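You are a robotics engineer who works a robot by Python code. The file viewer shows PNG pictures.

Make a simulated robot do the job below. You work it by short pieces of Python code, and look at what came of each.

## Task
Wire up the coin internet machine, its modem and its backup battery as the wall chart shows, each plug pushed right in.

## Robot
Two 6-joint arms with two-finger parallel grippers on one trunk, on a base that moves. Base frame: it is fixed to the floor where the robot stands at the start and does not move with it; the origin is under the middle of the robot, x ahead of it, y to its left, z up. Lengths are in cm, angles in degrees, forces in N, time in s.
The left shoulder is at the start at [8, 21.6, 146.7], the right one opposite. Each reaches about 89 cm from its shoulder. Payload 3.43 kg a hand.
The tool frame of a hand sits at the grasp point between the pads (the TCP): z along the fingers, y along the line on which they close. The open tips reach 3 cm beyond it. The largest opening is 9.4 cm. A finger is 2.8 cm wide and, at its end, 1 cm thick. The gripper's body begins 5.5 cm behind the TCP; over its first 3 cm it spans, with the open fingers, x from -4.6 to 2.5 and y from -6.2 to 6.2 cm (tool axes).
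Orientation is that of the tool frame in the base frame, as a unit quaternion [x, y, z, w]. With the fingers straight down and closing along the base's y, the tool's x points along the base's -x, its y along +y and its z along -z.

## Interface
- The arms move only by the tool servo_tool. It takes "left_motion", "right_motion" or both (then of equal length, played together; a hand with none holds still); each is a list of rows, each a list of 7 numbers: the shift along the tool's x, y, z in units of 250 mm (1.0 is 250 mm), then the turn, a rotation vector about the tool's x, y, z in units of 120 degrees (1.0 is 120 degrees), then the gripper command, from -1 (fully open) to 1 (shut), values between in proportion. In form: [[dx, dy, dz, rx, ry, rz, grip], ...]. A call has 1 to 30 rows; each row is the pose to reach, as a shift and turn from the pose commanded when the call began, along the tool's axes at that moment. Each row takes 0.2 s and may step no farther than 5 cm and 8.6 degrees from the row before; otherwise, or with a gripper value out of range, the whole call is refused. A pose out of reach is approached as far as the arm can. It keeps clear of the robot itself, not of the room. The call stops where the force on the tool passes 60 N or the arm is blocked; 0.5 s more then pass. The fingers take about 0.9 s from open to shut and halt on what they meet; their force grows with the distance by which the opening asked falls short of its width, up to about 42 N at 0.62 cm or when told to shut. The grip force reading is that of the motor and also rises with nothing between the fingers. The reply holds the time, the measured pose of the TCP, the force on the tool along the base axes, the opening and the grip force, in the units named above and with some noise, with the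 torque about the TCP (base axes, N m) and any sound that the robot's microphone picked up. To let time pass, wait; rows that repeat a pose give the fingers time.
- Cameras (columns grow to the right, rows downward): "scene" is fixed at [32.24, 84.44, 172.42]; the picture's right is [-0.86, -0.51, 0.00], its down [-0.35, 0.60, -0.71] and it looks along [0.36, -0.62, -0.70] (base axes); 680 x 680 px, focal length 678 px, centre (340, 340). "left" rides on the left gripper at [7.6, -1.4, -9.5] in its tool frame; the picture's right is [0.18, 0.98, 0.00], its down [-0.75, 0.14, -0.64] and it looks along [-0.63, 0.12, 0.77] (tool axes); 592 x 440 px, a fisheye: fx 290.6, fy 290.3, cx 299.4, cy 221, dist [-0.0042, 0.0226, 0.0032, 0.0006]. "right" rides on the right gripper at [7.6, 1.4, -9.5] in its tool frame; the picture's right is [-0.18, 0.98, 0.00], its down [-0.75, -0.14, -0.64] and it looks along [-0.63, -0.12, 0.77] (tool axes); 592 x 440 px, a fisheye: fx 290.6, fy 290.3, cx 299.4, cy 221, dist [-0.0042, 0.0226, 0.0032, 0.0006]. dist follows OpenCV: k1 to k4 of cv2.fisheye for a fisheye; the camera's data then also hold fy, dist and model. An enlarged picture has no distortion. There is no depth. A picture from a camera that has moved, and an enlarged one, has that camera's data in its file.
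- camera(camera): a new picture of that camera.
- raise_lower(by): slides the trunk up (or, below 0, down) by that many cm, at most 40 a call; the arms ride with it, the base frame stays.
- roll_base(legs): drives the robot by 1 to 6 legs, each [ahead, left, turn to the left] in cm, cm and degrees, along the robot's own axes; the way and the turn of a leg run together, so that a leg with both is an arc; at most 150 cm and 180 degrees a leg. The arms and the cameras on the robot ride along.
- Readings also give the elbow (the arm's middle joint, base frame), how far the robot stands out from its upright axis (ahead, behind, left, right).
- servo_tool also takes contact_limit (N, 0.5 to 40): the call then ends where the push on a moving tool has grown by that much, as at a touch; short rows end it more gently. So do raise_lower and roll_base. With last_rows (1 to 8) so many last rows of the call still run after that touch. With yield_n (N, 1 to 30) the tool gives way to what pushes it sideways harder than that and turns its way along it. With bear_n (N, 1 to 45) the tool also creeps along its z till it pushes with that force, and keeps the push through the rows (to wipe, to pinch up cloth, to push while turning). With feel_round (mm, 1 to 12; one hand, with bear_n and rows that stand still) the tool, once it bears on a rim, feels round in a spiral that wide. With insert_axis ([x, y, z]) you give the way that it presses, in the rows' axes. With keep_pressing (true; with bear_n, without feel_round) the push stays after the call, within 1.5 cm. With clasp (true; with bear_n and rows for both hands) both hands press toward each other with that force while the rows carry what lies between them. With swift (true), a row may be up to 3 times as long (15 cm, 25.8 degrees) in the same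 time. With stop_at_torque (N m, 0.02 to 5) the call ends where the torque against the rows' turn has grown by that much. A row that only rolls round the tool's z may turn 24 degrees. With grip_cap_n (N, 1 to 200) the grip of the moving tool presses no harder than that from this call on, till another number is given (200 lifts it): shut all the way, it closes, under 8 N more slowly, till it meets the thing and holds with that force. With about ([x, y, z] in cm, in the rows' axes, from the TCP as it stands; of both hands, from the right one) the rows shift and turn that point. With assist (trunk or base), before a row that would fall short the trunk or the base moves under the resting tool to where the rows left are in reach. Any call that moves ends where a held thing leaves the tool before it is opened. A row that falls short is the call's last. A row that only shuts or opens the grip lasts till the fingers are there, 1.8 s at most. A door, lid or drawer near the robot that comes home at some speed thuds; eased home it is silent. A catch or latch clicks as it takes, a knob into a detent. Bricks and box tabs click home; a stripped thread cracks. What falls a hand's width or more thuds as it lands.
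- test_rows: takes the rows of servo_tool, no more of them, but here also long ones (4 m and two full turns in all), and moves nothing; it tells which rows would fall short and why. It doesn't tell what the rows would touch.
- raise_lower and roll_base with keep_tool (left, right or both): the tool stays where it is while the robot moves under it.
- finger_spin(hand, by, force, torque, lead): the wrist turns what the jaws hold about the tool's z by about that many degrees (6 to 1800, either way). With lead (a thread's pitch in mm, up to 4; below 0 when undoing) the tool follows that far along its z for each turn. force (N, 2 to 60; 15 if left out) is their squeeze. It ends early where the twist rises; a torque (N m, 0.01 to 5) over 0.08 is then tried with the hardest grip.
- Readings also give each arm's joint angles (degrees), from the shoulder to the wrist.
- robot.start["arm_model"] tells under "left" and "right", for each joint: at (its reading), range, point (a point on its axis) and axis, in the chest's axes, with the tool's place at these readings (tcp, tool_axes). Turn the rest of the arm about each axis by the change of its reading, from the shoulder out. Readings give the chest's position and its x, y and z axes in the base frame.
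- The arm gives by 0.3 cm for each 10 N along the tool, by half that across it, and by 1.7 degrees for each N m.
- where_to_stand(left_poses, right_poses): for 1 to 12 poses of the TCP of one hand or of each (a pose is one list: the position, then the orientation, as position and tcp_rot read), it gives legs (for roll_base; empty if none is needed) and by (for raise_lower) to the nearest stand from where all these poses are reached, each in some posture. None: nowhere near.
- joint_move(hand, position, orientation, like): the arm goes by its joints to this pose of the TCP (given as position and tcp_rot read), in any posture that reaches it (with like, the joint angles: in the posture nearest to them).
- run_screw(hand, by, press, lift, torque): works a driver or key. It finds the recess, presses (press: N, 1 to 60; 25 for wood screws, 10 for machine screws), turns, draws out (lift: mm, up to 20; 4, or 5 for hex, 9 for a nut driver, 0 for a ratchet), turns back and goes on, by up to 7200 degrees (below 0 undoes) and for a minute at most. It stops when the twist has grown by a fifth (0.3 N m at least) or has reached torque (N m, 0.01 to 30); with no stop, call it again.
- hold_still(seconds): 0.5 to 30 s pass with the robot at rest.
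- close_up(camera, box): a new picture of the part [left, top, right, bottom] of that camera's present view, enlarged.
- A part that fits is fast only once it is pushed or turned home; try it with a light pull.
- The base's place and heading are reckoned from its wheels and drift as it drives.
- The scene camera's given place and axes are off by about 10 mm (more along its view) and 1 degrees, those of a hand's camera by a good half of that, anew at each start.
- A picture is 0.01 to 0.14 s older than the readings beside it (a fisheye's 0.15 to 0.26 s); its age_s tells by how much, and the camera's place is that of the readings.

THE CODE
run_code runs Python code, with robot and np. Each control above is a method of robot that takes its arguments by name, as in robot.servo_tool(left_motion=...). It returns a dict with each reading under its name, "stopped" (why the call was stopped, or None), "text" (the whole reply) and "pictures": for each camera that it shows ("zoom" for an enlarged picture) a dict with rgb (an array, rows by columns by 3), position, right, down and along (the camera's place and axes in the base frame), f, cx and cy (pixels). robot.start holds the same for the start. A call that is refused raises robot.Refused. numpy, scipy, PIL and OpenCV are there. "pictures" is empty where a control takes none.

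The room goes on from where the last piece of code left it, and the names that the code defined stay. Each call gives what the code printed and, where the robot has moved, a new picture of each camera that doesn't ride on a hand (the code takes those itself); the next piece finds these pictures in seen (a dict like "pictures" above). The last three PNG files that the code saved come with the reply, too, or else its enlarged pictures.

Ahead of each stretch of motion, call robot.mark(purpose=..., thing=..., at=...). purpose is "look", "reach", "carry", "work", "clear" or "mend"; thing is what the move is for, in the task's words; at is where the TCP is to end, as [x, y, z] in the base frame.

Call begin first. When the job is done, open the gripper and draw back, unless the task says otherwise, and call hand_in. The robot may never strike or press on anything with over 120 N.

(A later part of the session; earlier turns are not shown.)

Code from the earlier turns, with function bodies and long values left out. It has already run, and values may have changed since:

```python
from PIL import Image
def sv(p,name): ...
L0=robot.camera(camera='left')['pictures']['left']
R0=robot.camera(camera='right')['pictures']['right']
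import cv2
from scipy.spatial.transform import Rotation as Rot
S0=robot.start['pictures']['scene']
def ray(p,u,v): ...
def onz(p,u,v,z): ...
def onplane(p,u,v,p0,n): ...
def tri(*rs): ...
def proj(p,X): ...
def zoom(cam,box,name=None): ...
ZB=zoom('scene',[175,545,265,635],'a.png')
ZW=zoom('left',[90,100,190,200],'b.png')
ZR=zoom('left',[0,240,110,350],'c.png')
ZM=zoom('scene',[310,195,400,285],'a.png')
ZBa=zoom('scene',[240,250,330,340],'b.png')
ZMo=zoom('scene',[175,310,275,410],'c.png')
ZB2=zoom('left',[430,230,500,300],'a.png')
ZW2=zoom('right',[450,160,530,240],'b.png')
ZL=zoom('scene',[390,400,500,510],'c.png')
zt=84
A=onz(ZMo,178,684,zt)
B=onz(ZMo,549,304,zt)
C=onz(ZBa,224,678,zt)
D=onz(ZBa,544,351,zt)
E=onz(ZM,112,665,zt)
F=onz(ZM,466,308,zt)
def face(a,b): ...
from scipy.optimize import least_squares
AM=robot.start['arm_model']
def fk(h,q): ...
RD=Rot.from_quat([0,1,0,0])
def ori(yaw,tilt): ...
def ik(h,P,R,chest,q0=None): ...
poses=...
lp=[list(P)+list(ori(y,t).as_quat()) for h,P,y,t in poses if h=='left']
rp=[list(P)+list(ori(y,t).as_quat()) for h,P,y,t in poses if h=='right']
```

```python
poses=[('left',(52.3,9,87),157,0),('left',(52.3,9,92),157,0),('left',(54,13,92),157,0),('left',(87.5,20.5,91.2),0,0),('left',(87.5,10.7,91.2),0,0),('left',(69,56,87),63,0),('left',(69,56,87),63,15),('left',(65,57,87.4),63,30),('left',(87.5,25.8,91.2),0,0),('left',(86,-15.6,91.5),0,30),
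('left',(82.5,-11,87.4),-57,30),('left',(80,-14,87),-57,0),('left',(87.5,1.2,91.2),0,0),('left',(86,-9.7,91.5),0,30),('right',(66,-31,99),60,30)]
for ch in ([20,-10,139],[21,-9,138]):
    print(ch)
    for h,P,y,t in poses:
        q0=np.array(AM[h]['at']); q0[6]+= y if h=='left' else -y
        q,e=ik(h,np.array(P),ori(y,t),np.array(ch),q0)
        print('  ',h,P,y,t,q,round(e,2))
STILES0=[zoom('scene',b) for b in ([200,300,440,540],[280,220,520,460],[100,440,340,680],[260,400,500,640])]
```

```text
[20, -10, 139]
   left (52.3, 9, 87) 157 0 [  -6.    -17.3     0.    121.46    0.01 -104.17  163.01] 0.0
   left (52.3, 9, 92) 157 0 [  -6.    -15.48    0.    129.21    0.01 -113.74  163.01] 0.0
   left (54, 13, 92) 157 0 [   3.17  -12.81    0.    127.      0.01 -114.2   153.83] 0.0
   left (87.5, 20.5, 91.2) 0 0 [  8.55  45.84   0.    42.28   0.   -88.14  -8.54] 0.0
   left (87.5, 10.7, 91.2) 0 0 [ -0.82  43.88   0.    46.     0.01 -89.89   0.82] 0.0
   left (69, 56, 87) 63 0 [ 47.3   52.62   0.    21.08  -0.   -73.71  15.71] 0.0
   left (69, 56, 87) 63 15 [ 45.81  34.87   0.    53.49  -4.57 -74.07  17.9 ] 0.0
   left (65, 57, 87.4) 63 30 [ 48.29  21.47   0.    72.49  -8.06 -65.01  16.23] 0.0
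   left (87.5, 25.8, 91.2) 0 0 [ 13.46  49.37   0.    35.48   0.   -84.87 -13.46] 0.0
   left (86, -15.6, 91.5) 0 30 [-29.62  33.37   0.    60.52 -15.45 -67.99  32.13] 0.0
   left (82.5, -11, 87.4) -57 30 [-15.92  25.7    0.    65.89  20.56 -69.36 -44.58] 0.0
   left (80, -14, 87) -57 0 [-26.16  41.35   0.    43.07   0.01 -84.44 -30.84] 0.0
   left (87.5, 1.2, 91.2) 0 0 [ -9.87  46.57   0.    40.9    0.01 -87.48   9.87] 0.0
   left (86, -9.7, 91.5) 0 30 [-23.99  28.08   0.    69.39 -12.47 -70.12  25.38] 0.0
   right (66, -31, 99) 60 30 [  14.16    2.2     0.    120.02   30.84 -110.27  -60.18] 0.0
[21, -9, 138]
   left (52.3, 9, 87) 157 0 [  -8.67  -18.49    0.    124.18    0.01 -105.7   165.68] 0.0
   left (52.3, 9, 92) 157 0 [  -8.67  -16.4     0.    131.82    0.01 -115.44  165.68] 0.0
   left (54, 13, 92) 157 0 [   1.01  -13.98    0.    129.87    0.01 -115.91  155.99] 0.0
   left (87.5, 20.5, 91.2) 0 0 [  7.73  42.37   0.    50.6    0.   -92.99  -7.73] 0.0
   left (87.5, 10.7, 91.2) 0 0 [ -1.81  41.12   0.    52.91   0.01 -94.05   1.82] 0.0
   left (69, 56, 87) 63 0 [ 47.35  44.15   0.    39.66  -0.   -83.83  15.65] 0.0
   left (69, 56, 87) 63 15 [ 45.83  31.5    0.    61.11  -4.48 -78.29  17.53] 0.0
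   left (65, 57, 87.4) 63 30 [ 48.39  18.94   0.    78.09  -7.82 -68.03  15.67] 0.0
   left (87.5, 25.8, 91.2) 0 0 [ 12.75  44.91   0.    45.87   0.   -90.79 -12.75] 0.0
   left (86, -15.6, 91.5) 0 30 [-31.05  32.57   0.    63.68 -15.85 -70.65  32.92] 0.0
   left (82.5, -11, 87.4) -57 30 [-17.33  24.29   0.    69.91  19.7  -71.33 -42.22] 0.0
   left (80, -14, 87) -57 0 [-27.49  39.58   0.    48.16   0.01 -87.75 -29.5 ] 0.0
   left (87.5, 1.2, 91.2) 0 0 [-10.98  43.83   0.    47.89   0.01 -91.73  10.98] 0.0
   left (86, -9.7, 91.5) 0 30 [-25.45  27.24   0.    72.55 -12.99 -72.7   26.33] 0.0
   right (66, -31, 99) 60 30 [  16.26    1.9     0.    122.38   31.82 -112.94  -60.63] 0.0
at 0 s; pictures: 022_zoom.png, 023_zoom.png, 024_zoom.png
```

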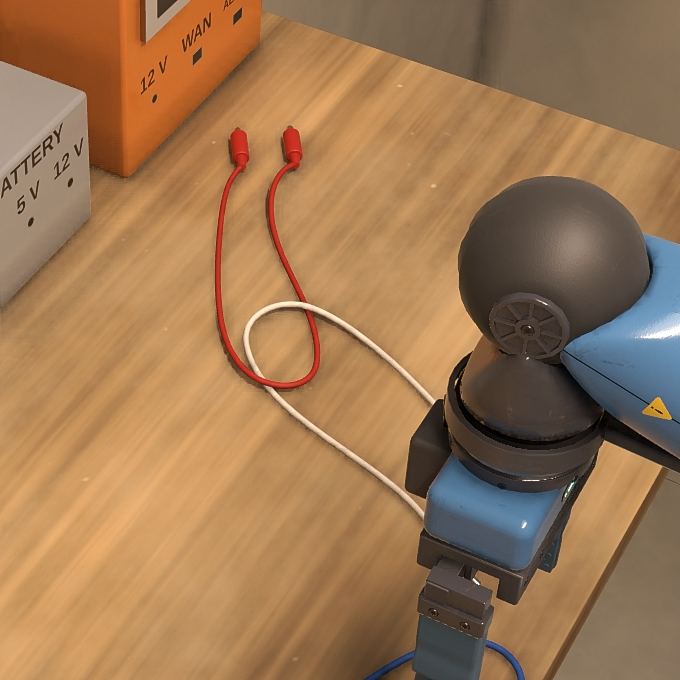

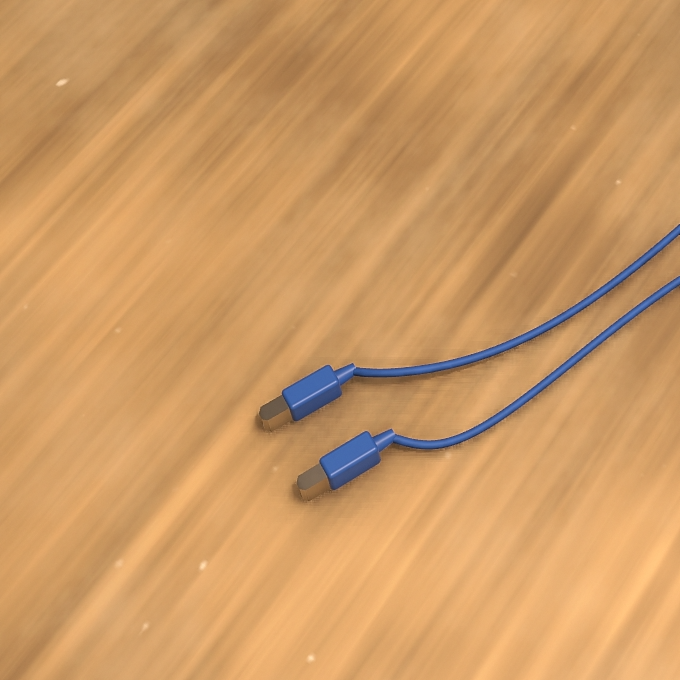

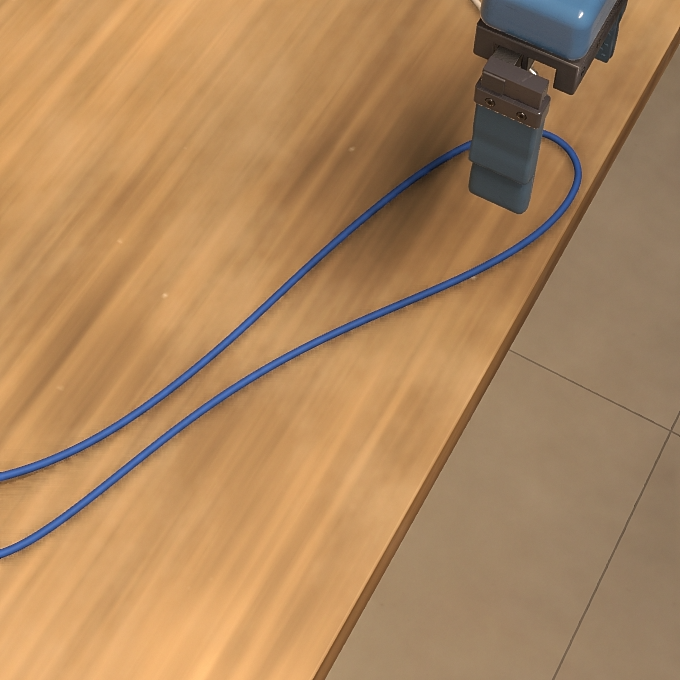

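```python
VIEWS=[]
def brief(r):
    print('t',r['t'],'stopped',r['stopped'])
    for h in('left','right'):
        R=Rot.from_quat(r[h+'_tcp_rot'])*RD.inv()
        print(' ',h,r[h+'_position'],'ypr',R.as_euler('ZYX',degrees=True),'F',r[h+'_ft_force'],'T',r[h+'_wrist_torque'],'gap',r[h+'_finger_gap'],r[h+'_grasp_force'],r[h+'_joint angles'])
    print('  chest',r['chest position'],r['robot x, y, heading'])
def snap(cam,name=None,tag=''):
    rr=robot.camera(camera=cam);p=rr['pictures'][cam];p['cam']=cam;p['tag']=tag
    p['rd']={k:v for k,v in LAST.items() if k!='pictures'}
    VIEWS.append(p)
    if name: sv(p,name)
    return p
robot.mark(purpose='reach',thing='white lead, first plug',at=[67.2,17,93])
LAST=robot.roll_base(legs=[[20,-9.5,0]]);brief(LAST)
L1=snap('left','a.png');R1=snap('right')
if LAST['stopped'] is None:
    LAST=robot.raise_lower(by=-7);brief(LAST)
    L2=snap('left','b.png');R2=snap('right','c.png')
print(robot.camera(camera='left')['text'])
```

```text
t 2.5 stopped None
  left [67.0, 17.02, 100.02] ypr [-0.23  0.    0.  ] F [0.0, -0.4, 0.1] T [0.0, -0.02, 0.02] gap 9.41 0.1 [7.4, 8.4, 0.0, 104.9, 0.0, -113.3, -7.4]
  right [58.19, -15.4, 99.96] ypr [-0.34 -0.11  0.  ] F [-0.8, -0.7, 0.1] T [0.01, -0.03, -0.01] gap 9.37 0.1 [-27.3, 0.5, 0.0, 114.5, 0.1, -114.9, 27.4]
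  chest [19.68, -9.48, 146.72] [19.57, -9.85, -0.0]
t 3.9 stopped None
  left [67.24, 16.86, 92.98] ypr [-0.23  0.    0.  ] F [-0.3, 0.4, -0.2] T [0.01, 0.0, 0.0] gap 9.41 0.1 [7.4, 8.4, 0.0, 105.0, 0.0, -113.4, -7.4]
  right [58.57, -15.45, 92.95] ypr [-0.34 -0.11  0.11] F [-0.1, -0.2, -0.5] T [0.02, -0.02, -0.01] gap 9.37 0.0 [-27.3, 0.6, 0.0, 114.5, 0.1, -115.0, 27.4]
  chest [19.91, -9.54, 139.64] [19.59, -9.86, -0.0]
taken
at 4 s; pictures: scene, a.png, b.png, c.png
```

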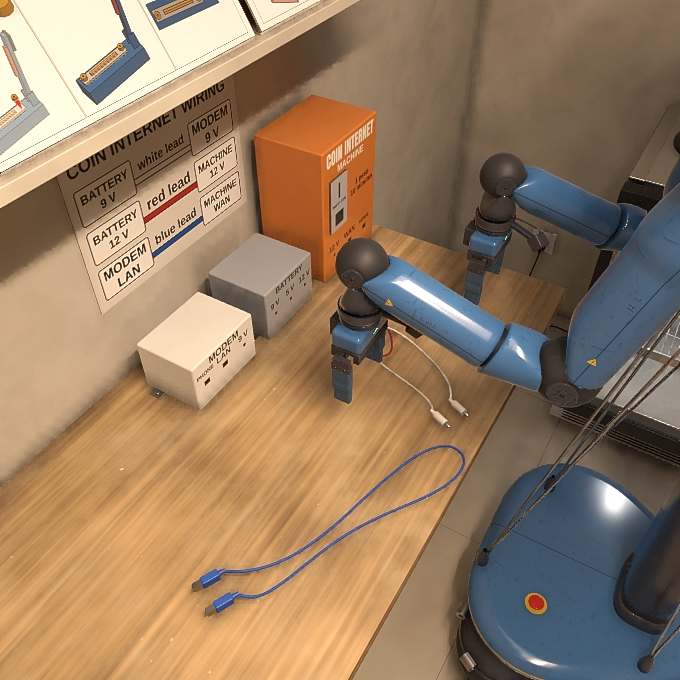

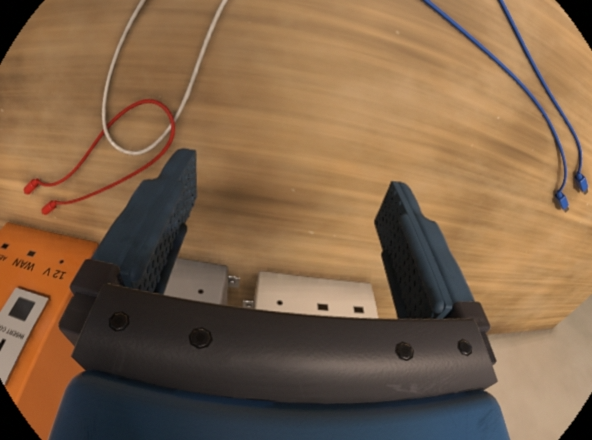

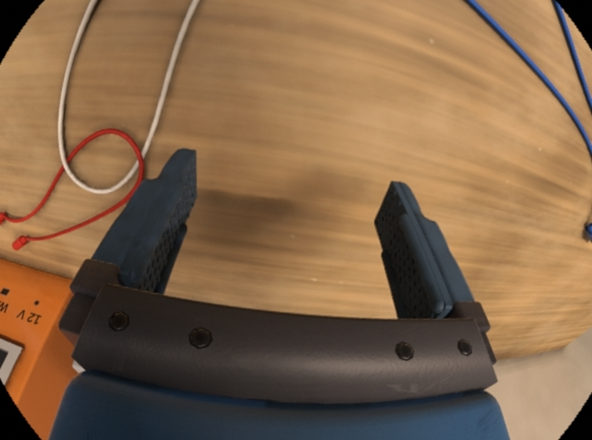

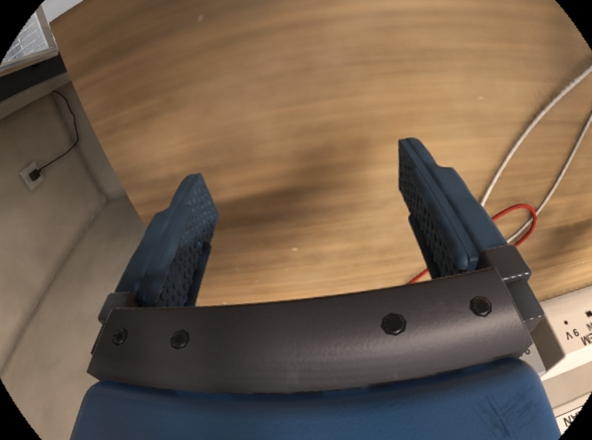

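```python
for p in STILES0+[S0,ZB,ZM,ZBa,ZMo,ZL]: p['cam']='scene'
for p in (L0,ZW,ZR,ZB2): p['cam']='left';p['pre']=True
for p in (R0,ZW2): p['cam']='right';p['pre']=True
def zoom(cam,box,name=None):
    z=robot.close_up(camera=cam,box=[int(round(b)) for b in box])['pictures']['zoom'];z['cam']=cam
    z['rd']={k:v for k,v in LAST.items() if k!='pictures'}
    if name: sv(z,name)
    return z
ST1=[zoom('scene',b) for b in ([330,330,530,530],[400,220,600,420])]
ZSW=zoom('scene',[405,370,485,450],'a.png'); ZSL2=zoom('scene',[305,325,395,415],'b.png'); ZSR2=zoom('scene',[440,230,530,320])
CAL={'left':np.zeros(6),'right':np.zeros(6),'scene':np.zeros(6),'pre':np.zeros(3),'zt':84.5}
def corr(p,C=None):
    C=C or CAL;c=C[p['cam']]
    if '_M' not in p:
        M=np.array([p['right'],p['down'],p['along']],float).T;U,_,Vt=np.linalg.svd(M);p['_M']=U@Vt
    M=p['_M'];o=np.array(p['position'],float)+M@c[3:];M=M@Rot.from_rotvec(np.radians(c[:3])).as_matrix()
    if p.get('pre'):
        Z=Rot.from_euler('z',C['pre'][2],degrees=True).as_matrix();o=Z@o+np.r_[C['pre'][:2],0];M=Z@M
    q=dict(p);q.update(position=o,right=M[:,0],down=M[:,1],along=M[:,2]);return q
def projN(p,X):
    c=(np.asarray(X,float)-p['position'])@np.array([p['right'],p['down'],p['along']]).T
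    if p.get('model')=='fisheye':
        r=np.hypot(c[...,0],c[...,1])+1e-9;th=np.arctan2(r,c[...,2]);k=p['dist']
        td=th*(1+k[0]*th**2+k[1]*th**4+k[2]*th**6+k[3]*th**8)
        return np.stack([p['cx']+p['f']*td*c[...,0]/r,p['cy']+p['fy']*td*c[...,1]/r],-1)
    return np.stack([p['cx']+p['f']*c[...,0]/c[...,2],p['cy']+p.get('fy',p['f'])*c[...,1]/c[...,2]],-1)
def rayN(p,uv):
    uv=np.asarray(uv,float);x=(uv[...,0]-p['cx'])/p['f'];y=(uv[...,1]-p['cy'])/p.get('fy',p['f'])
    if p.get('model')=='fisheye':
        td=np.hypot(x,y)+1e-9;th=td.copy();k=p['dist']
        for _ in range(6): th=th-(th*(1+k[0]*th**2+k[1]*th**4+k[2]*th**6+k[3]*th**8)-td)/(1+3*k[0]*th**2+5*k[1]*th**4+7*k[2]*th**6+9*k[3]*th**8)
        s=np.sin(th)/td;d=np.stack([x*s,y*s,np.cos(th)],-1)
    else: d=np.stack([x,y,np.ones_like(x)],-1);d/=np.linalg.norm(d,axis=-1,keepdims=True)
    return d@np.array([p['right'],p['down'],p['along']])
def onzN(p,uv,z):
    d=rayN(p,uv);return p['position']+d*((z-p['position'][2])/d[...,2])[...,None]
def hmask(cam):
    m=np.ones((440,592),np.uint8)
    poly={'left':[(30,440),(55,320),(68,255),(135,178),(172,143),(202,143),(202,215),(172,288),(385,310),(368,220),(385,175),(412,177),(445,222),(495,300),(505,385),(545,440)],
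          'right':[(55,440),(80,365),(97,290),(150,205),(185,168),(207,168),(225,215),(205,298),(425,278),(392,190),(393,133),(422,133),(465,170),(525,243),(550,315),(575,440)]}[cam]
    cv2.fillPoly(m,[np.array(poly,np.int32)],0)
    yy,xx=np.mgrid[:440,:592];m[np.hypot(xx-299,yy-221)>325]=0;m[:2]=0;m[:,:2]=0;m[:,-2:]=0
    return m
PX=10;X0,Y0,NX,NY=45,-32,440,1000
gx,gy=np.meshgrid(X0+np.arange(NX)/PX,Y0+np.arange(NY)/PX,indexing='ij')
def ortho(p,mask=None):
    q=corr(p);G=np.stack([gx,gy,np.full_like(gx,CAL['zt'])],-1);uv=projN(q,G).astype(np.float32)
    im=cv2.remap(np.asarray(p['rgb']).astype(np.uint8),uv[...,0],uv[...,1],cv2.INTER_LINEAR)
    if mask is None: mask=p.get('mask')
    if mask is None: mask=hmask(p['cam']) if p.get('model')=='fisheye' else np.ones(p['rgb'].shape[:2],np.uint8)
    m=cv2.remap(mask,uv[...,0],uv[...,1],cv2.INTER_NEAREST)
    return im*m[...,None],m
ims=[ortho(p)[0] for p in (S0,L0,L1,L2,R1,R2)]
Image.fromarray(np.vstack([np.hstack(ims[i:i+2]) for i in (0,2,4)])).resize((1500,990)).save('c.png')
```

```text
at 4 s; pictures: a.png, b.png, c.png
```

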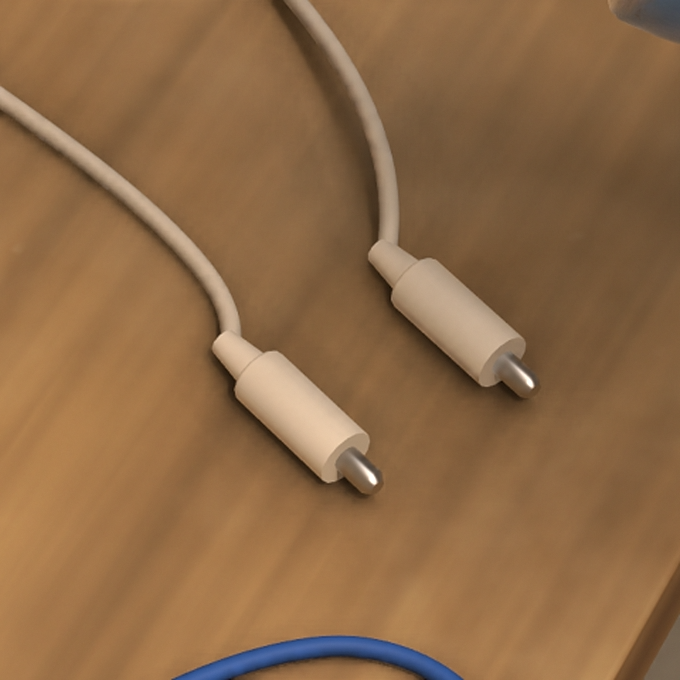

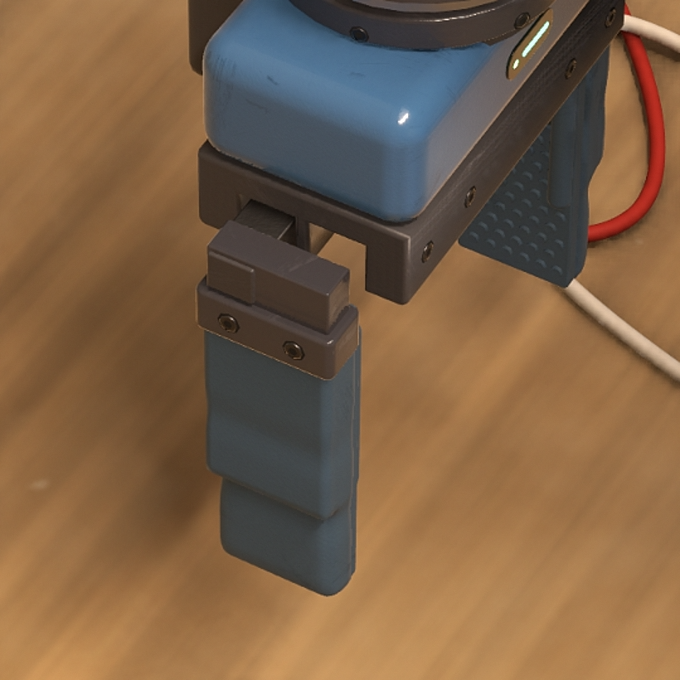

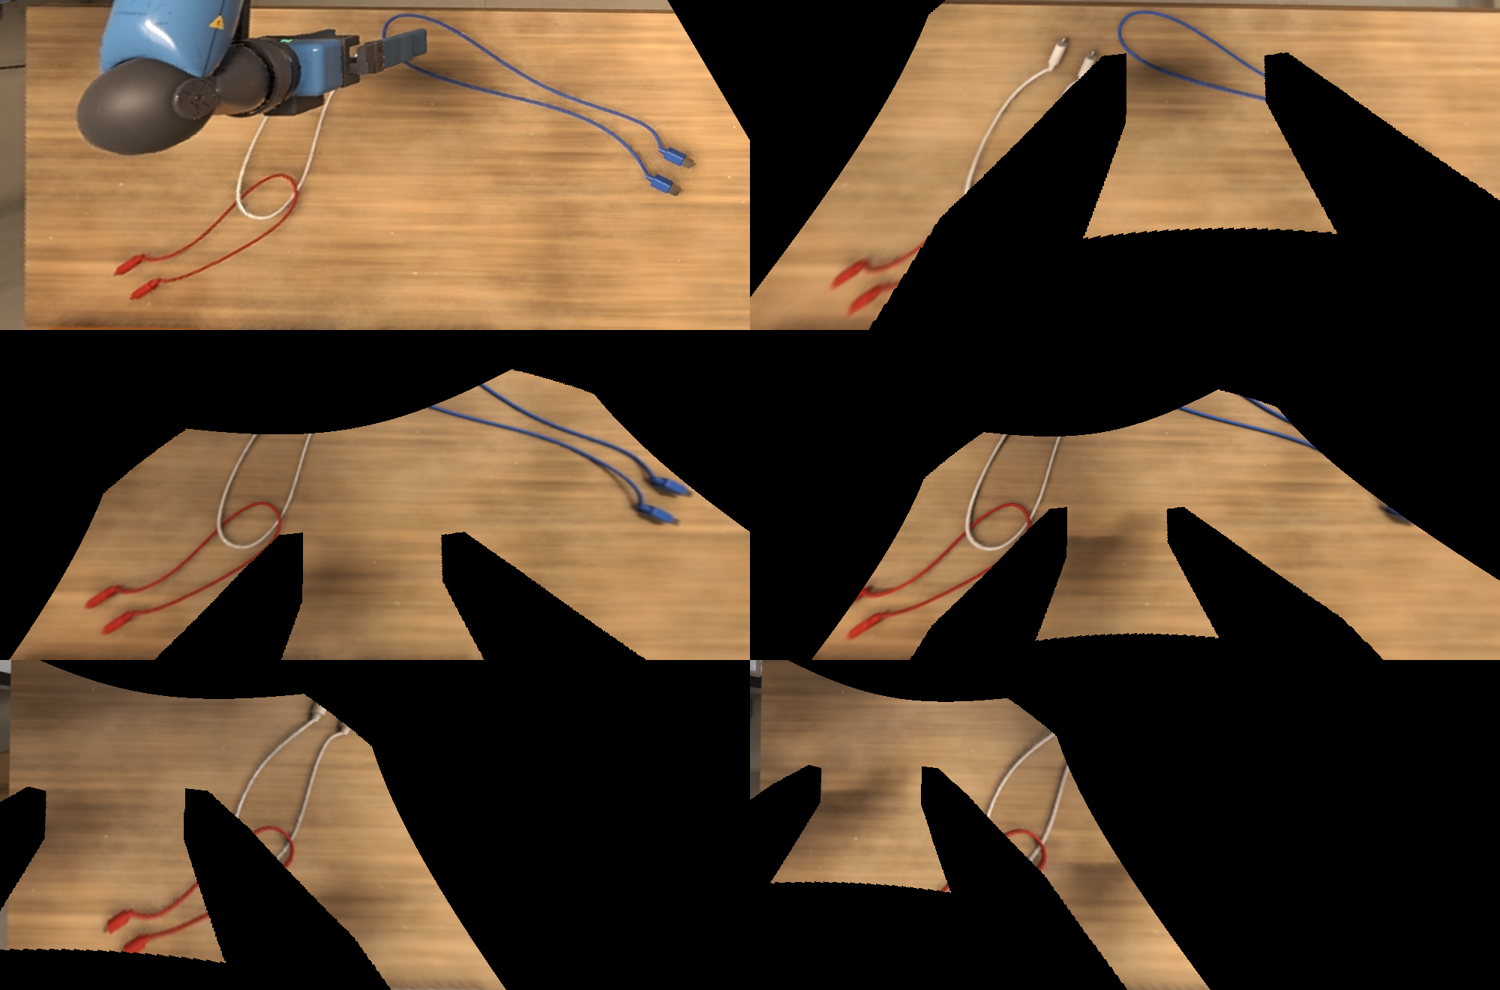

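```python
def up(p,name,s=2): Image.fromarray(np.asarray(p['rgb']).astype(np.uint8)).resize((p['rgb'].shape[1]*s,p['rgb'].shape[0]*s),Image.BICUBIC).save(name)
up(L1,'a.png');up(R1,'b.png')
ZFL=zoom('left',[120,120,460,380]);ZFR=zoom('right',[130,110,490,380])
Image.fromarray(np.hstack([ZFL['rgb'],ZFR['rgb']]).astype(np.uint8)).save('c.png')
def specks(p,sig,thr):
    g=np.asarray(p['rgb']).astype(np.float32)[...,2]
    d=cv2.GaussianBlur(g,(0,0),sig)-cv2.GaussianBlur(g,(0,0),sig*3)
    mx=cv2.dilate(d,np.ones((15,15)));out=[]
    hsv=cv2.cvtColor(cv2.GaussianBlur(np.asarray(p['rgb']).astype(np.uint8),(0,0),1),cv2.COLOR_RGB2HSV)
    wood=(hsv[...,0]>11)&(hsv[...,0]<20)&(hsv[...,1]>85)&(hsv[...,1]<175)
    for v,u in zip(*np.where((d==mx)&(d>thr))):
        if min(u,v)<10 or v>=g.shape[0]-10 or u>=g.shape[1]-10: continue
        w=wood[v-8:v+9,u-8:u+9].copy();w[3:-3,3:-3]=True
        if not w.all(): continue
        w=np.clip(d[v-4:v+5,u-4:u+5]-d[v,u]*.5,0,None);yy,xx=np.mgrid[-4:5,-4:5]
        uv=np.array([u+(w*xx).sum()/w.sum(),v+(w*yy).sum()/w.sum()]);X=onzN(corr(p),uv,CAL['zt'])
        if 47<X[0]<100 and -28<X[1]<75: out.append((uv,X,float(d[v,u])))
    return out
for n,p in [('S%d'%i,s) for i,s in enumerate(STILES0+ST1)]+[('L0',L0),('L1',L1),('L2',L2),('R1',R1),('R2',R2)]:
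    print(n,[(tuple(np.round(a,1).tolist()),tuple(np.round(b[:2],1).tolist()),round(c)) for a,b,c in specks(p,1.2,4.5)])
```

```text
S0 [((349.9, 12.6), (85.4, 0.3), 7), ((391.9, 101.9), (78.4, 6.5), 12), ((582.9, 123.4), (66.7, 1.9), 5), ((631.5, 238.2), (59.7, 9.4), 20), ((210.1, 251.8), (81.3, 23.4), 26), ((312.1, 252.1), (76.0, 20.2), 18), ((183.4, 281.2), (81.4, 26.1), 13), ((641.7, 328.7), (56.1, 15.5), 12), ((516.8, 416.2), (59.5, 24.8), 5), ((521.5, 431.9), (58.7, 25.6), 15), ((118.0, 461.2), (77.0, 38.6), 5), ((289.6, 524.1), (66.6, 37.3), 13), ((334.6, 578.2), (62.8, 38.9), 22), ((143.6, 584.8), (71.2, 44.3), 6)]
S1 [((399.4, 85.4), (76.6, -25.2), 21), ((411.7, 133.1), (73.3, -20.5), 9), ((446.3, 133.0), (71.1, -21.8), 6), ((213.3, 141.9), (85.4, -12.2), 17), ((408.3, 164.0), (72.0, -17.1), 8), ((195.9, 183.1), (84.1, -7.5), 5), ((433.0, 185.3), (69.5, -15.8), 30), ((123.0, 239.4), (85.4, 0.3), 7), ((457.7, 247.5), (65.2, -10.6), 17), ((145.9, 250.0), (83.5, 0.5), 5), ((455.7, 263.4), (64.6, -9.1), 17), ((456.6, 274.4), (64.1, -8.1), 22), ((457.9, 293.2), (63.3, -6.4), 22), ((460.7, 302.9), (62.7, -5.6), 21), ((474.1, 325.1), (61.1, -4.1), 26), ((165.3, 328.4), (78.4, 6.4), 12), ((479.5, 333.5), (60.4, -3.6), 27), ((464.7, 353.7), (60.5, -1.4), 22), ((85.3, 478.8), (76.0, 20.2), 17), ((359.4, 507.3), (60.6, 13.8), 5), ((281.2, 655.8), (59.5, 25.8), 5), ((294.8, 658.6), (58.7, 25.6), 14)]
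S2 [((396.8, 69.9), (77.0, 39.1), 5), ((61.1, 82.1), (92.4, 49.0), 37), ((572.9, 127.4), (66.6, 37.3), 13), ((617.9, 181.5), (62.8, 38.9), 22), ((426.8, 188.2), (71.2, 44.3), 6), ((512.9, 274.0), (64.6, 46.1), 9), ((25.1, 306.3), (84.5, 59.9), 10), ((117.5, 330.0), (79.7, 58.5), 14), ((275.0, 468.3), (68.5, 60.0), 13), ((310.1, 502.5), (66.1, 60.5), 6), ((118.8, 562.9), (71.8, 67.0), 16), ((202.5, 565.2), (68.5, 65.2), 31), ((145.1, 625.6), (69.0, 68.5), 21), ((310.5, 657.6), (61.8, 65.9), 32)]
S3 [((339.1, 144.0), (59.5, 25.7), 5), ((351.5, 148.7), (58.7, 25.6), 14), ((119.6, 240.8), (66.6, 37.3), 13), ((164.5, 294.9), (62.8, 38.9), 22), ((59.5, 387.3), (64.6, 46.1), 8)]
S4 [((262.3, 11.6), (67.7, -0.7), 18), ((276.0, 21.2), (66.7, -0.4), 17), ((309.7, 22.6), (65.1, -1.2), 20), ((285.6, 27.8), (66.0, -0.2), 17), ((372.2, 159.2), (57.9, 6.3), 5), ((261.4, 235.1), (60.5, 13.8), 5), ((179.8, 395.3), (59.4, 24.6), 5), ((167.3, 413.2), (59.5, 25.8), 5), ((183.8, 416.4), (58.7, 25.6), 19)]
S5 [((71.4, 102.6), (76.6, -25.2), 20), ((86.0, 159.7), (73.3, -20.5), 10), ((127.5, 159.7), (71.1, -21.7), 5), ((435.8, 314.9), (50.1, -17.7), 13), ((30.8, 390.2), (67.2, -0.5), 18), ((69.2, 398.0), (65.1, -1.0), 20), ((46.6, 401.0), (66.1, -0.2), 16), ((23.4, 609.1), (60.5, 13.8), 5)]
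L0 [((180.0, 119.1), (49.8, 15.8), 5), ((20.7, 121.8), (51.0, -6.1), 6), ((28.0, 141.3), (53.6, -5.7), 5), ((386.2, 146.1), (49.3, 35.6), 5), ((400.8, 149.9), (49.3, 37.2), 5), ((419.2, 154.8), (49.3, 39.3), 6), ((431.0, 158.1), (49.4, 40.8), 6), ((457.9, 166.0), (49.4, 44.4), 5), ((490.2, 175.3), (49.3, 49.3), 5), ((510.0, 180.9), (49.3, 52.8), 6), ((483.2, 184.9), (50.8, 49.1), 5), ((503.1, 191.2), (50.8, 52.7), 8), ((18.6, 195.4), (62.7, -12.2), 5), ((514.9, 195.1), (50.9, 55.1), 7), ((29.8, 197.7), (62.8, -9.7), 6), ((211.2, 201.3), (59.0, 19.1), 5), ((10.4, 203.0), (64.6, -15.4), 5), ((228.3, 204.2), (59.1, 21.1), 5), ((245.2, 207.0), (59.2, 22.9), 7), ((510.4, 207.1), (52.7, 55.6), 5), ((270.9, 210.8), (59.2, 25.8), 6), ((279.9, 212.1), (59.2, 26.8), 6), ((531.3, 213.0), (52.8, 60.4), 6), ((293.4, 214.1), (59.2, 28.3), 5), ((542.2, 216.1), (52.8, 63.2), 9), ((555.4, 219.9), (52.8, 67.0), 8), ((534.4, 225.7), (54.7, 63.0), 8), ((542.7, 226.7), (54.5, 65.1), 8), ((20.8, 228.1), (70.0, -15.9), 6), ((39.2, 232.7), (70.0, -11.3), 6), ((565.4, 233.9), (54.8, 72.5), 6), ((358.5, 244.1), (62.3, 36.9), 6), ((478.3, 247.8), (60.3, 54.9), 5), ((327.8, 252.1), (64.3, 33.5), 5), ((357.4, 256.0), (64.4, 37.4), 6), ((310.9, 260.7), (66.3, 31.8), 5), ((336.3, 264.0), (66.3, 35.2), 6), ((503.1, 267.6), (63.7, 63.4), 5), ((526.8, 269.0), (63.5, 69.8), 5), ((208.8, 275.8), (72.2, 18.5), 5), ((348.3, 276.3), (68.5, 37.5), 5), ((218.4, 277.1), (72.2, 19.8), 5), ((529.6, 282.2), (66.9, 74.2), 6), ((256.0, 283.4), (72.4, 25.2), 5), ((486.4, 283.8), (67.9, 62.7), 7), ((362.9, 288.8), (71.0, 40.6), 6), ((237.1, 292.3), (75.2, 22.6), 6), ((491.8, 295.2), (71.0, 66.7), 10), ((277.7, 297.2), (75.1, 28.7), 5)]
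L1 [((397.1, 31.8), (58.5, 23.6), 9), ((386.1, 36.9), (59.3, 22.8), 6), ((398.0, 40.8), (59.3, 23.9), 5), ((408.0, 43.9), (59.3, 24.8), 5), ((424.1, 49.8), (59.3, 26.4), 5), ((497.9, 117.1), (62.7, 36.8), 8), ((495.0, 135.8), (64.7, 37.5), 5), ((507.3, 141.1), (64.7, 39.5), 5), ((471.9, 144.7), (66.5, 35.1), 7), ((531.8, 151.6), (64.8, 44.0), 6), ((510.6, 161.4), (66.8, 41.5), 6), ((481.0, 167.7), (68.7, 37.8), 5), ((529.4, 169.2), (66.9, 45.2), 6), ((292.7, 189.8), (76.0, 17.9), 7), ((340.0, 191.3), (75.2, 22.8), 5), ((356.0, 194.0), (75.2, 24.6), 5), ((500.4, 193.5), (71.2, 42.8), 6), ((521.5, 199.9), (71.2, 47.1), 6), ((77.6, 225.8), (86.6, -11.5), 5), ((89.0, 227.9), (86.6, -9.4), 6), ((466.9, 227.7), (77.2, 40.8), 5), ((310.9, 231.9), (81.4, 21.0), 13), ((334.2, 235.0), (81.4, 23.8), 7), ((566.9, 257.8), (79.8, 69.5), 5), ((547.6, 280.5), (86.2, 70.0), 7), ((479.9, 284.0), (88.0, 51.4), 5), ((522.8, 289.0), (88.9, 64.3), 5), ((540.9, 290.2), (89.2, 71.0), 6)]
L2 [((431.3, 40.7), (58.7, 23.5), 13), ((416.8, 47.1), (59.4, 22.7), 5), ((431.1, 52.6), (59.5, 23.8), 5), ((539.4, 148.5), (62.9, 36.6), 9), ((532.2, 169.4), (64.9, 37.2), 5), ((541.0, 173.3), (64.9, 38.6), 5), ((507.2, 181.0), (66.7, 35.0), 7), ((562.0, 182.3), (65.0, 42.4), 5), ((570.1, 185.4), (64.9, 44.0), 5), ((581.4, 191.3), (65.1, 46.6), 5), ((267.7, 194.8), (72.2, 15.3), 5), ((545.9, 196.8), (67.0, 41.4), 5), ((563.8, 203.9), (67.1, 45.0), 6), ((515.6, 206.0), (68.9, 37.9), 5), ((529.7, 230.7), (71.3, 42.5), 6), ((538.2, 233.1), (71.4, 44.3), 6), ((292.1, 235.8), (76.1, 17.8), 6), ((549.9, 235.5), (71.4, 46.7), 5), ((350.7, 237.2), (75.4, 22.8), 6), ((43.1, 259.2), (86.6, -13.3), 5), ((489.5, 267.4), (77.3, 40.6), 5), ((313.9, 279.0), (81.5, 20.9), 15), ((340.7, 281.8), (81.5, 23.7), 8), ((565.6, 308.2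), (86.2, 70.0), 8), ((556.5, 317.3), (89.1, 70.5), 6), ((506.3, 318.4), (88.3, 54.0), 6), ((538.3, 318.2), (88.9, 63.8), 5)]
R1 [((227.5, 15.1), (48.9, -19.6), 9), ((441.2, 73.9), (56.7, -2.3), 7), ((234.3, 156.2), (61.8, -22.7), 5), ((580.1, 197.0), (74.4, 23.7), 6), ((295.9, 202.0), (68.5, -17.9), 17), ((566.3, 215.9), (77.9, 22.3), 6), ((289.1, 221.8), (71.0, -19.2), 5), ((558.6, 229.1), (80.5, 21.9), 6), ((580.0, 234.1), (83.1, 28.8), 6), ((551.8, 239.5), (82.7, 21.4), 5), ((565.8, 245.5), (85.3, 26.3), 6), ((545.5, 250.3), (85.2, 21.1), 5), ((233.9, 258.4), (75.8, -27.6), 9), ((279.9, 272.3), (79.5, -22.3), 8), ((269.0, 273.5), (79.5, -23.8), 8), ((249.0, 275.6), (79.5, -26.7), 6)]
R2 [((200.1, 17.4), (49.2, -19.6), 13), ((480.3, 97.3), (57.0, -2.4), 11), ((227.9, 195.2), (62.0, -21.8), 5), ((578.9, 219.1), (71.6, 15.2), 6), ((554.7, 224.2), (71.6, 10.9), 5), ((337.3, 246.3), (69.2, -14.1), 5), ((294.4, 248.9), (68.7, -17.9), 20), ((237.2, 268.8), (70.4, -23.9), 5), ((286.3, 269.3), (71.3, -19.2), 5), ((581.1, 269.6), (83.3, 23.1), 6), ((570.2, 281.1), (85.7, 22.2), 5), ((555.2, 286.0), (85.7, 18.8), 6)]
at 4 s; pictures: a.png, b.png, c.png
```

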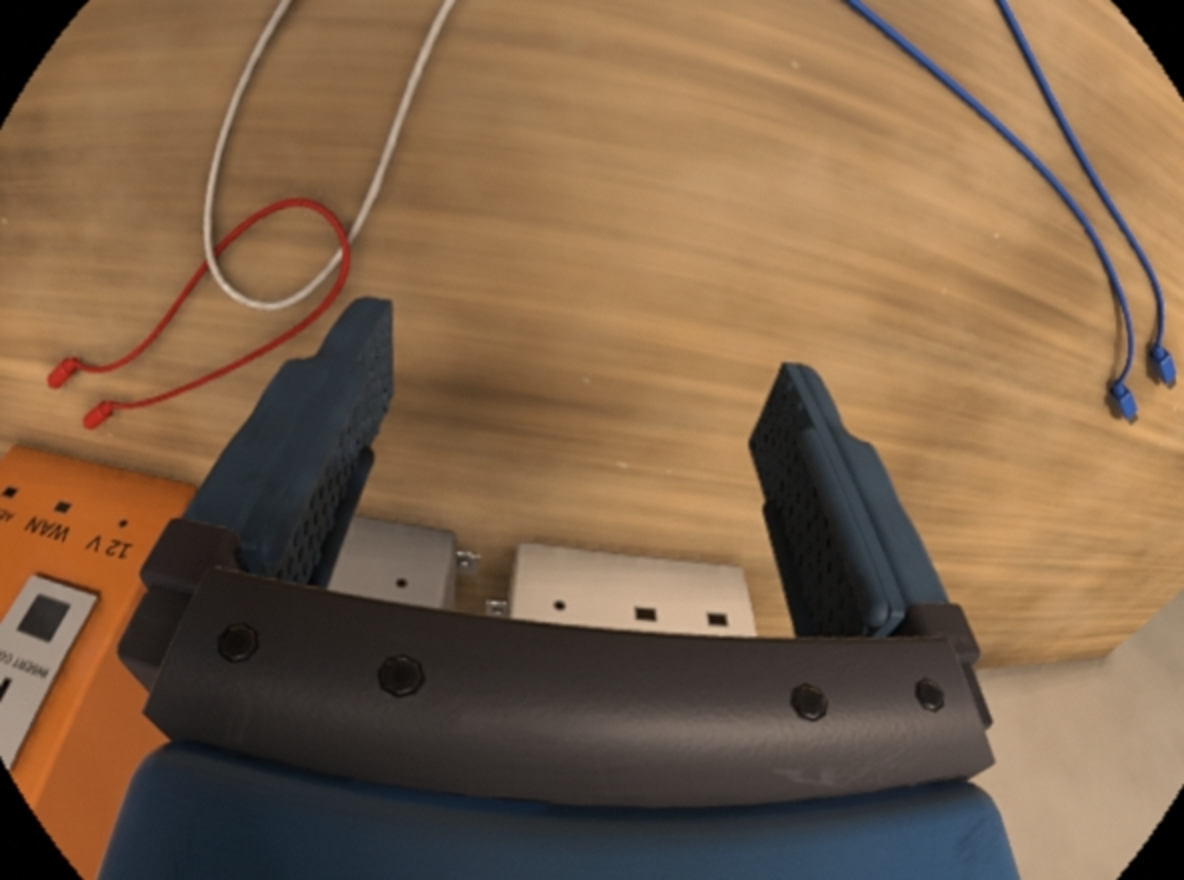

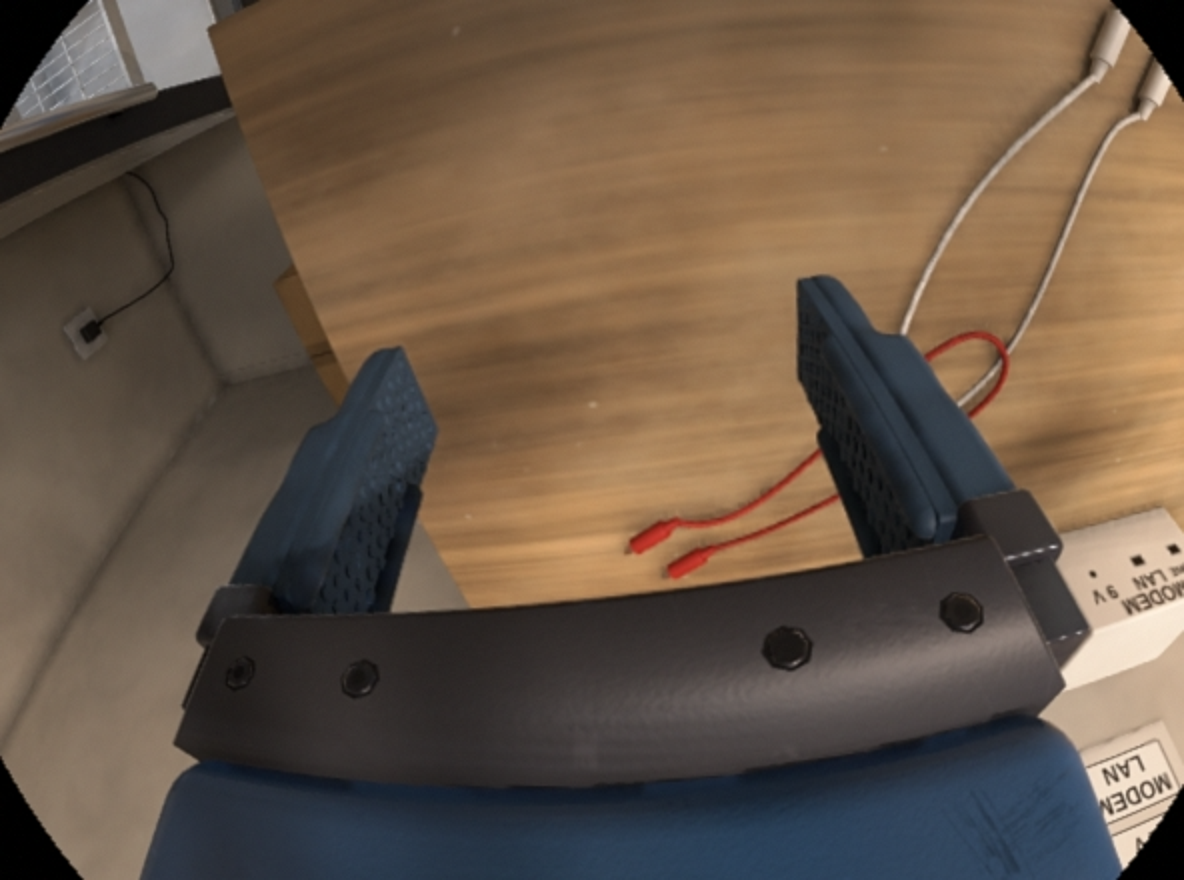

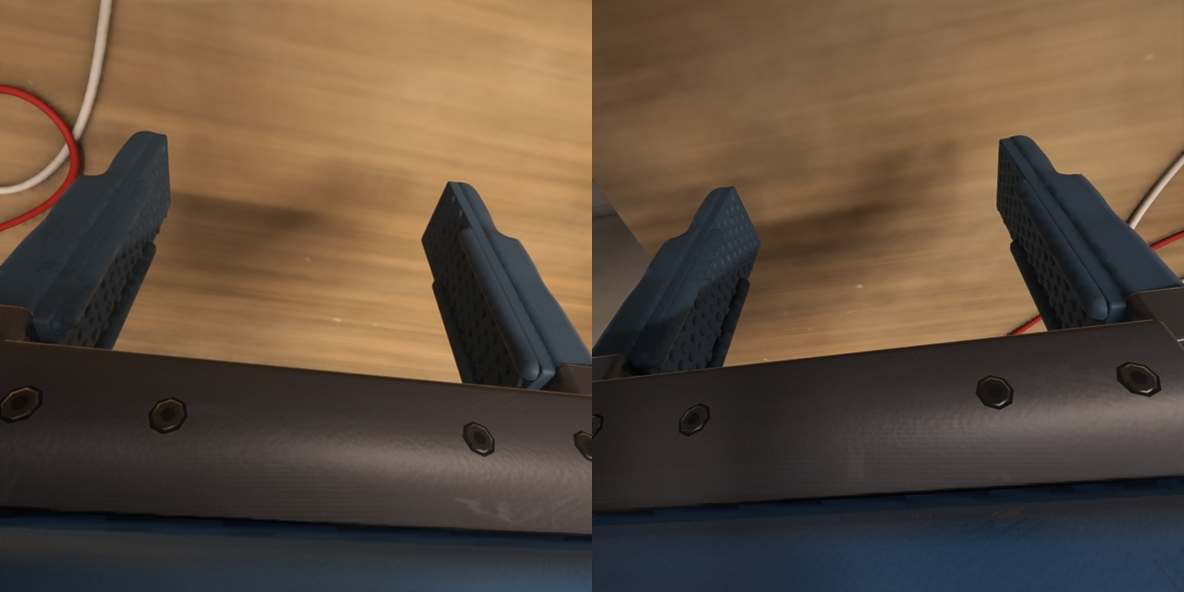

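```python
for p in (L1,L2,R1,R2):
    h=p['cam'];P=np.array(p['rd'][h+'_position']);R=Rot.from_quat(p['rd'][h+'_tcp_rot'])
    print(h,R.inv().apply(p['position']-P),np.round(R.inv().apply([p['right'],p['down'],p['along']]),4).tolist())
def nomM(h):
    s=1 if h=='left' else -1
    o=np.array([7.65,-1.42*s,-9.5]);a=np.array([-0.6316,0.1178*s,0.7663]);a/=np.linalg.norm(a)
    r=np.array([0.1835*s,0.983,0]);r-=a*(r@a);r/=np.linalg.norm(r)
    return o,np.array([r,np.cross(a,r),a]).T
NOM={h:nomM(h) for h in('left','right')}
print(NOM)
print({k:type(v).__name__ for k,v in LAST.items()})
print(LAST['text'])
```

```text
left [ 7.62 -1.48 -9.53] [[0.1844, 0.9829, 0.0008], [-0.7537, 0.1419, -0.6417], [-0.6308, 0.1178, 0.7669]]
left [ 7.71 -1.47 -9.57] [[0.1833, 0.983, -0.0012], [-0.7544, 0.1399, -0.6413], [-0.6302, 0.1184, 0.7674]]
right [ 7.68  1.3  -9.64] [[-0.1834, 0.983, 0.0012], [-0.7547, -0.1402, -0.641], [-0.63, -0.1184, 0.7676]]
right [ 7.8   1.37 -9.63] [[-0.1834, 0.983, -0.0003], [-0.754, -0.1409, -0.6416], [-0.6308, -0.1175, 0.7671]]
{'left': (array([ 7.65, -1.42, -9.5 ]), array([[ 0.18, -0.75, -0.63],
       [ 0.98,  0.14,  0.12],
       [ 0.  , -0.64,  0.77]])), 'right': (array([ 7.65,  1.42, -9.5 ]), array([[-0.18, -0.75, -0.63],
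       [ 0.98, -0.14, -0.12],
       [-0.  , -0.64,  0.77]]))}
{'stopped': 'NoneType', 'text': 'str', 't': 'float', 'left_position': 'list', 'left_tcp_rot': 'list', 'left_ft_force': 'list', 'left_wrist_torque': 'list', 'left_finger_gap': 'float', 'left_grasp_force': 'float', 'left_joint angles': 'list', 'left_elbow': 'list', 'right_position': 'list', 'right_tcp_rot': 'list', 'right_ft_force': 'list', 'right_wrist_torque': 'list', 'right_finger_gap': 'float', 'right_grasp_force': 'float', 'right_joint angles': 'list', 'right_elbow': 'list', 'trunk travel left (down, up)': 'list', 'robot x, y, heading': 'list', 'stands out': 'list', 'chest position': 'list', 'chest axes': 'list', 'pictures': 'dict'}
t: 3.9
left_position: [67.24, 16.86, 92.98]
left_tcp_rot: [0.002, 1.0, 0.0, 0.0]
left_ft_force: [-0.3, 0.4, -0.2]
left_wrist_torque: [0.01, 0.0, 0.0]
left_finger_gap: 9.41
left_grasp_force: 0.1
left_joint angles: [7.4, 8.4, 0.0, 105.0, 0.0, -113.4, -7.4]
left_elbow: [36.64, 13.1, 104.45]
right_position: [58.57, -15.45, 92.95]
right_tcp_rot: [0.003, 1.0, 0.001, 0.001]
right_ft_force: [-0.1, -0.2, -0.5]
right_wrist_torque: [0.02, -0.02, -0.01]
right_finger_gap: 9.37
right_grasp_force: 0.0
right_joint angles: [-27.3, 0.6, 0.0, 114.5, 0.1, -115.0, 27.4]
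right_elbow: [31.6, -29.32, 103.49]
trunk travel left (down, up): [-72.8, 11.2]
robot x, y, heading: [19.59, -9.86, -0.0]
stands out: [51.9, 38.9, 37.8, 37.8]
chest position: [19.91, -9.54, 139.64]
chest axes: [[1.0, -0.0035, -0.0002], [0.0035, 1.0, -0.0001], [0.0002, 0.0001, 1.0]]
at 4 s; pictures: none, as the robot has not moved
```

```python
def nomM(h):
    s=1 if h=='left' else -1
    o=np.array([7.63,-1.42*s,-9.53]);a=np.array([-0.6305,0.118*s,0.7672]);a/=np.linalg.norm(a)
    r=np.array([0.1837*s,0.983,0]);r-=a*(r@a);r/=np.linalg.norm(r)
    return o,np.array([r,np.cross(a,r),a]).T
NOM={h:nomM(h) for h in('left','right')}
def intool(p):
    o,M=NOM[p['cam']];q={k:v for k,v in p.items() if k not in('_M','pre')};q.update(position=o,right=M[:,0],down=M[:,1],along=M[:,2]);return q
S_=STILES0+ST1
h2=lambda u,v:(u/2-.25,v/2-.25)
OBS={
't1':[(S_[0],521.5,431.9),(L1,397.1,31.8),(L2,431.3,40.7)],
't2':[(S_[0],334.6,578.2),(L1,497.9,117.1),(L2,539.4,148.5),(L0,358.5,244.1)],
't3':[(S_[0],289.6,524.1),(L1,471.9,144.7),(L2,507.2,181),(L0,336.3,264)],
't4':[(S_[0],312.1,252.1),(L1,292.7,189.8),(L2,292.1,235.8)],
't5':[(S_[0],210.1,251.8),(L1,310.9,231.9),(L2,313.9,279)],
't6':[(S_[0],183.4,281.2),(L1,334.2,235),(L2,340.7,281.8)],
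't7':[(S_[5],435.8,314.9),(R1,227.5,15.1),(R2,200.1,17.4)],
't8':[(S_[1],433,185.3),(R1,295.9,202),(R2,294.4,248.9)],
't9':[(S_[1],399.4,85.4),(R1,233.9,258.4)],
't10':[(R1,441.2,73.9),(R2,480.3,97.3)],
'm9':[(ZMo,472.5,235),(L1,*h2(559.5,605)),(R1,*h2(1093.5,574))],
'mLAN':[(ZMo,342.5,364),(L1,*h2(645.5,613.5)),(R1,*h2(1137.5,560.5))],
'mPH':[(ZMo,221,486),(L1,*h2(717.5,619)),(R1,*h2(1174.5,549))],
'b9':[(ZBa,274,475),(L1,*h2(402,582.5))],
'c12':[(ZM,185.5,452),(L1,*h2(123.5,523))],
'cWAN':[(ZM,299.5,339),(L1,*h2(63,507)),(ZR,290,317.5)],
'cAE':[(ZM,407,232),(L1,*h2(10,492)),(ZR,185,310)],
'wA':[(ZSW,524,381),(ZW,246.5,178)],
'wB':[(ZSW,367,477),(ZW,445,284),(ZW2,270,278)],
}
TL,TR,TL1,TR1=intool(ZFL),intool(ZFR),intool(L1),intool(R1)
def toolpts(g):
    xs,zs,a,b,xp,zp=g
    return dict(s=[(xs,-a,zs),(xs,-b,zs),(xs,b,zs),(xs,a,zs)],p=[(xp,-4.7,zp),(-xp,-4.7,zp),(xp,4.7,zp),(-xp,4.7,zp)])
TOBS=[(TL1,None,'s',[h2(238,642),h2(401,676),h2(809,702),h2(930,695)]),(TR1,None,'s',[h2(240,672),h2(360,678),h2(787,648),h2(962,611)]),
(TL,None,'p',[(166.5,135),(171,206),(448,181),(421,239)]),(TR,None,'p',[(734-592,186),(761-592,244),(1000-592,139),(996-592,207)]),
(ZSL2,'left','s',[(611,16),(571,69),(471,197),(428,252)]),(ZSL2,'left','p',[(565,287),(459,243),None,None])]
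PTS={}
def ba(verbose=True):
    global G
    names=list(OBS)
    for n in names:
        if n not in PTS: PTS[n]=tri(*[ray(corr(p),u,v) for p,u,v in OBS[n]])[0]
    def unpack(x): return {'left':x[:6],'right':x[6:12],'scene':x[12:18],'pre':x[18:21],'zt':x[21]},x[22:28],x[28:].reshape(-1,3)
    def f(x,rep=False):
        C,g,X=unpack(x);cache={};res=[]
        def cp(p):
            if id(p) not in cache: cache[id(p)]=corr(p,C)
            return cache[id(p)]
        def e(p,Xi,uv,base):
            q=cp(p);dist=np.linalg.norm(Xi-q['position']);sg=np.hypot(0.5 if p.get('model') else 1.2,base*p['f']/dist)
            return (projN(q,Xi)-uv)/sg
        for n,Xi in zip(names,X):
            r=[e(p,Xi,np.array([u,v]),0.01 if p['cam']=='scene' else 0.05) for p,u,v in OBS[n]];res+=r
            if n[0]=='t': res.append([(Xi[2]-C['zt'])/.01])
            if rep: print(n,Xi,np.round([np.linalg.norm(a) for a in r],1))
        tp=toolpts(g)
        for p,h,k,uvs in TOBS:
            r=[]
            for Xi,uv in zip(tp[k],uvs):
                if uv is None: continue
                Xi=np.array(Xi)
                if h: Xi=np.array(p['rd'][h+'_position'])+Rot.from_quat(p['rd'][h+'_tcp_rot']).apply(Xi)
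                r.append(e(p,Xi,np.array(uv),0.08 if h else 0.005))
            res+=r
            if rep: print(p['cam'],h,k,np.round([np.linalg.norm(a) for a in r],1))
        res+=[x[:3]/.6,x[3:6]/.6,x[6:9]/.6,x[9:12]/.6,x[12:15],x[15:18]/1.5,x[18:21]/.4,[(g[4]-1.38)/.05,(g[5]-3)/.05]]
        return np.concatenate(res)
    x0=np.r_[CAL['left'],CAL['right'],CAL['scene'],CAL['pre'],CAL['zt'],G,np.concatenate([PTS[n] for n in names])]
    s=least_squares(f,x0,loss='soft_l1',f_scale=1.5,max_nfev=40)
    C,G,X=unpack(s.x);CAL.update(C)
    for n,Xi in zip(names,X): PTS[n]=Xi
    if verbose: f(s.x,True)
    sd=np.sqrt(np.diag(np.linalg.pinv(s.jac.T@s.jac)))
    print(CAL,G,'sd',sd[:22])
G=np.array([2.3,-6.3,4.3,2.3,1.38,3.])
ba()
```

```text
t1 [58.75 24.05 83.27] [1.  1.3 0.9]
t2 [62.95 37.68 83.27] [2.2 1.6 0.7 2. ]
t3 [66.91 36.   83.27] [1.6 2.1 0.1 0.1]
t4 [76.52 18.36 83.27] [0.9 1.2 1.3]
t5 [82.1  21.54 83.27] [1.6 1.1 1.5]
t6 [82.12 24.39 83.27] [1.4 1.6 1.5]
t7 [ 49.63 -19.95  83.27] [1.6 2.6 2.1]
t8 [ 69.65 -18.41  83.27] [2.4 1.7 2.3]
t9 [ 77.03 -28.48  83.27] [2.5 0.4]
t10 [57.66 -2.41 83.27] [2.4 2.5]
m9 [89.38 19.18 88.73] [0.3 1.2 0.3]
mLAN [89.53 24.59 88.69] [0.1 0.2 0.5]
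mPH [89.58 29.48 88.73] [0.2 0.3 0.7]
b9 [89.74  8.7  87.93] [0.8 7.7]
c12 [ 88.67 -11.23  88.83] [0.7 2.1]
cWAN [ 88.05 -16.5   89.45] [1.1 1.5 1. ]
cAE [ 87.68 -21.99  89.78] [1.1 2.1 3.1]
wA [51.26  8.2  80.58] [21.4 13.3]
wB [51.76 14.6  84.14] [1.  3.1 0.6]
left None s [0.9 0.7 0.7 0.8]
right None s [0.6 0.3 0.5 0.7]
left None p [1.3 2.  1.4 1. ]
right None p [0.8 0.9 0.7 0.3]
scene left s [0.8 0.7 0.6 0.7]
scene left p [2.9 2.7]
{'left': array([-0.76,  0.55,  0.  ,  0.17, -0.67,  0.69]), 'right': array([-0.64, -0.59,  0.19,  0.06, -0.25,  0.93]), 'scene': array([ 0.3 ,  0.1 ,  0.58,  0.54,  0.02, -0.7 ]), 'pre': array([-0.19, -0.22,  0.18]), 'zt': np.float64(83.2735896744086)} [ 2.32 -6.11  4.    2.19  1.36  2.99] sd [0.17 0.13 0.12 0.03 0.05 0.06 0.17 0.11 0.09 0.03 0.05 0.06 0.17 0.21
 0.14 0.39 0.34 0.53 0.12 0.2  0.14 0.12]
at 4 s; pictures: none, as the robot has not moved
```

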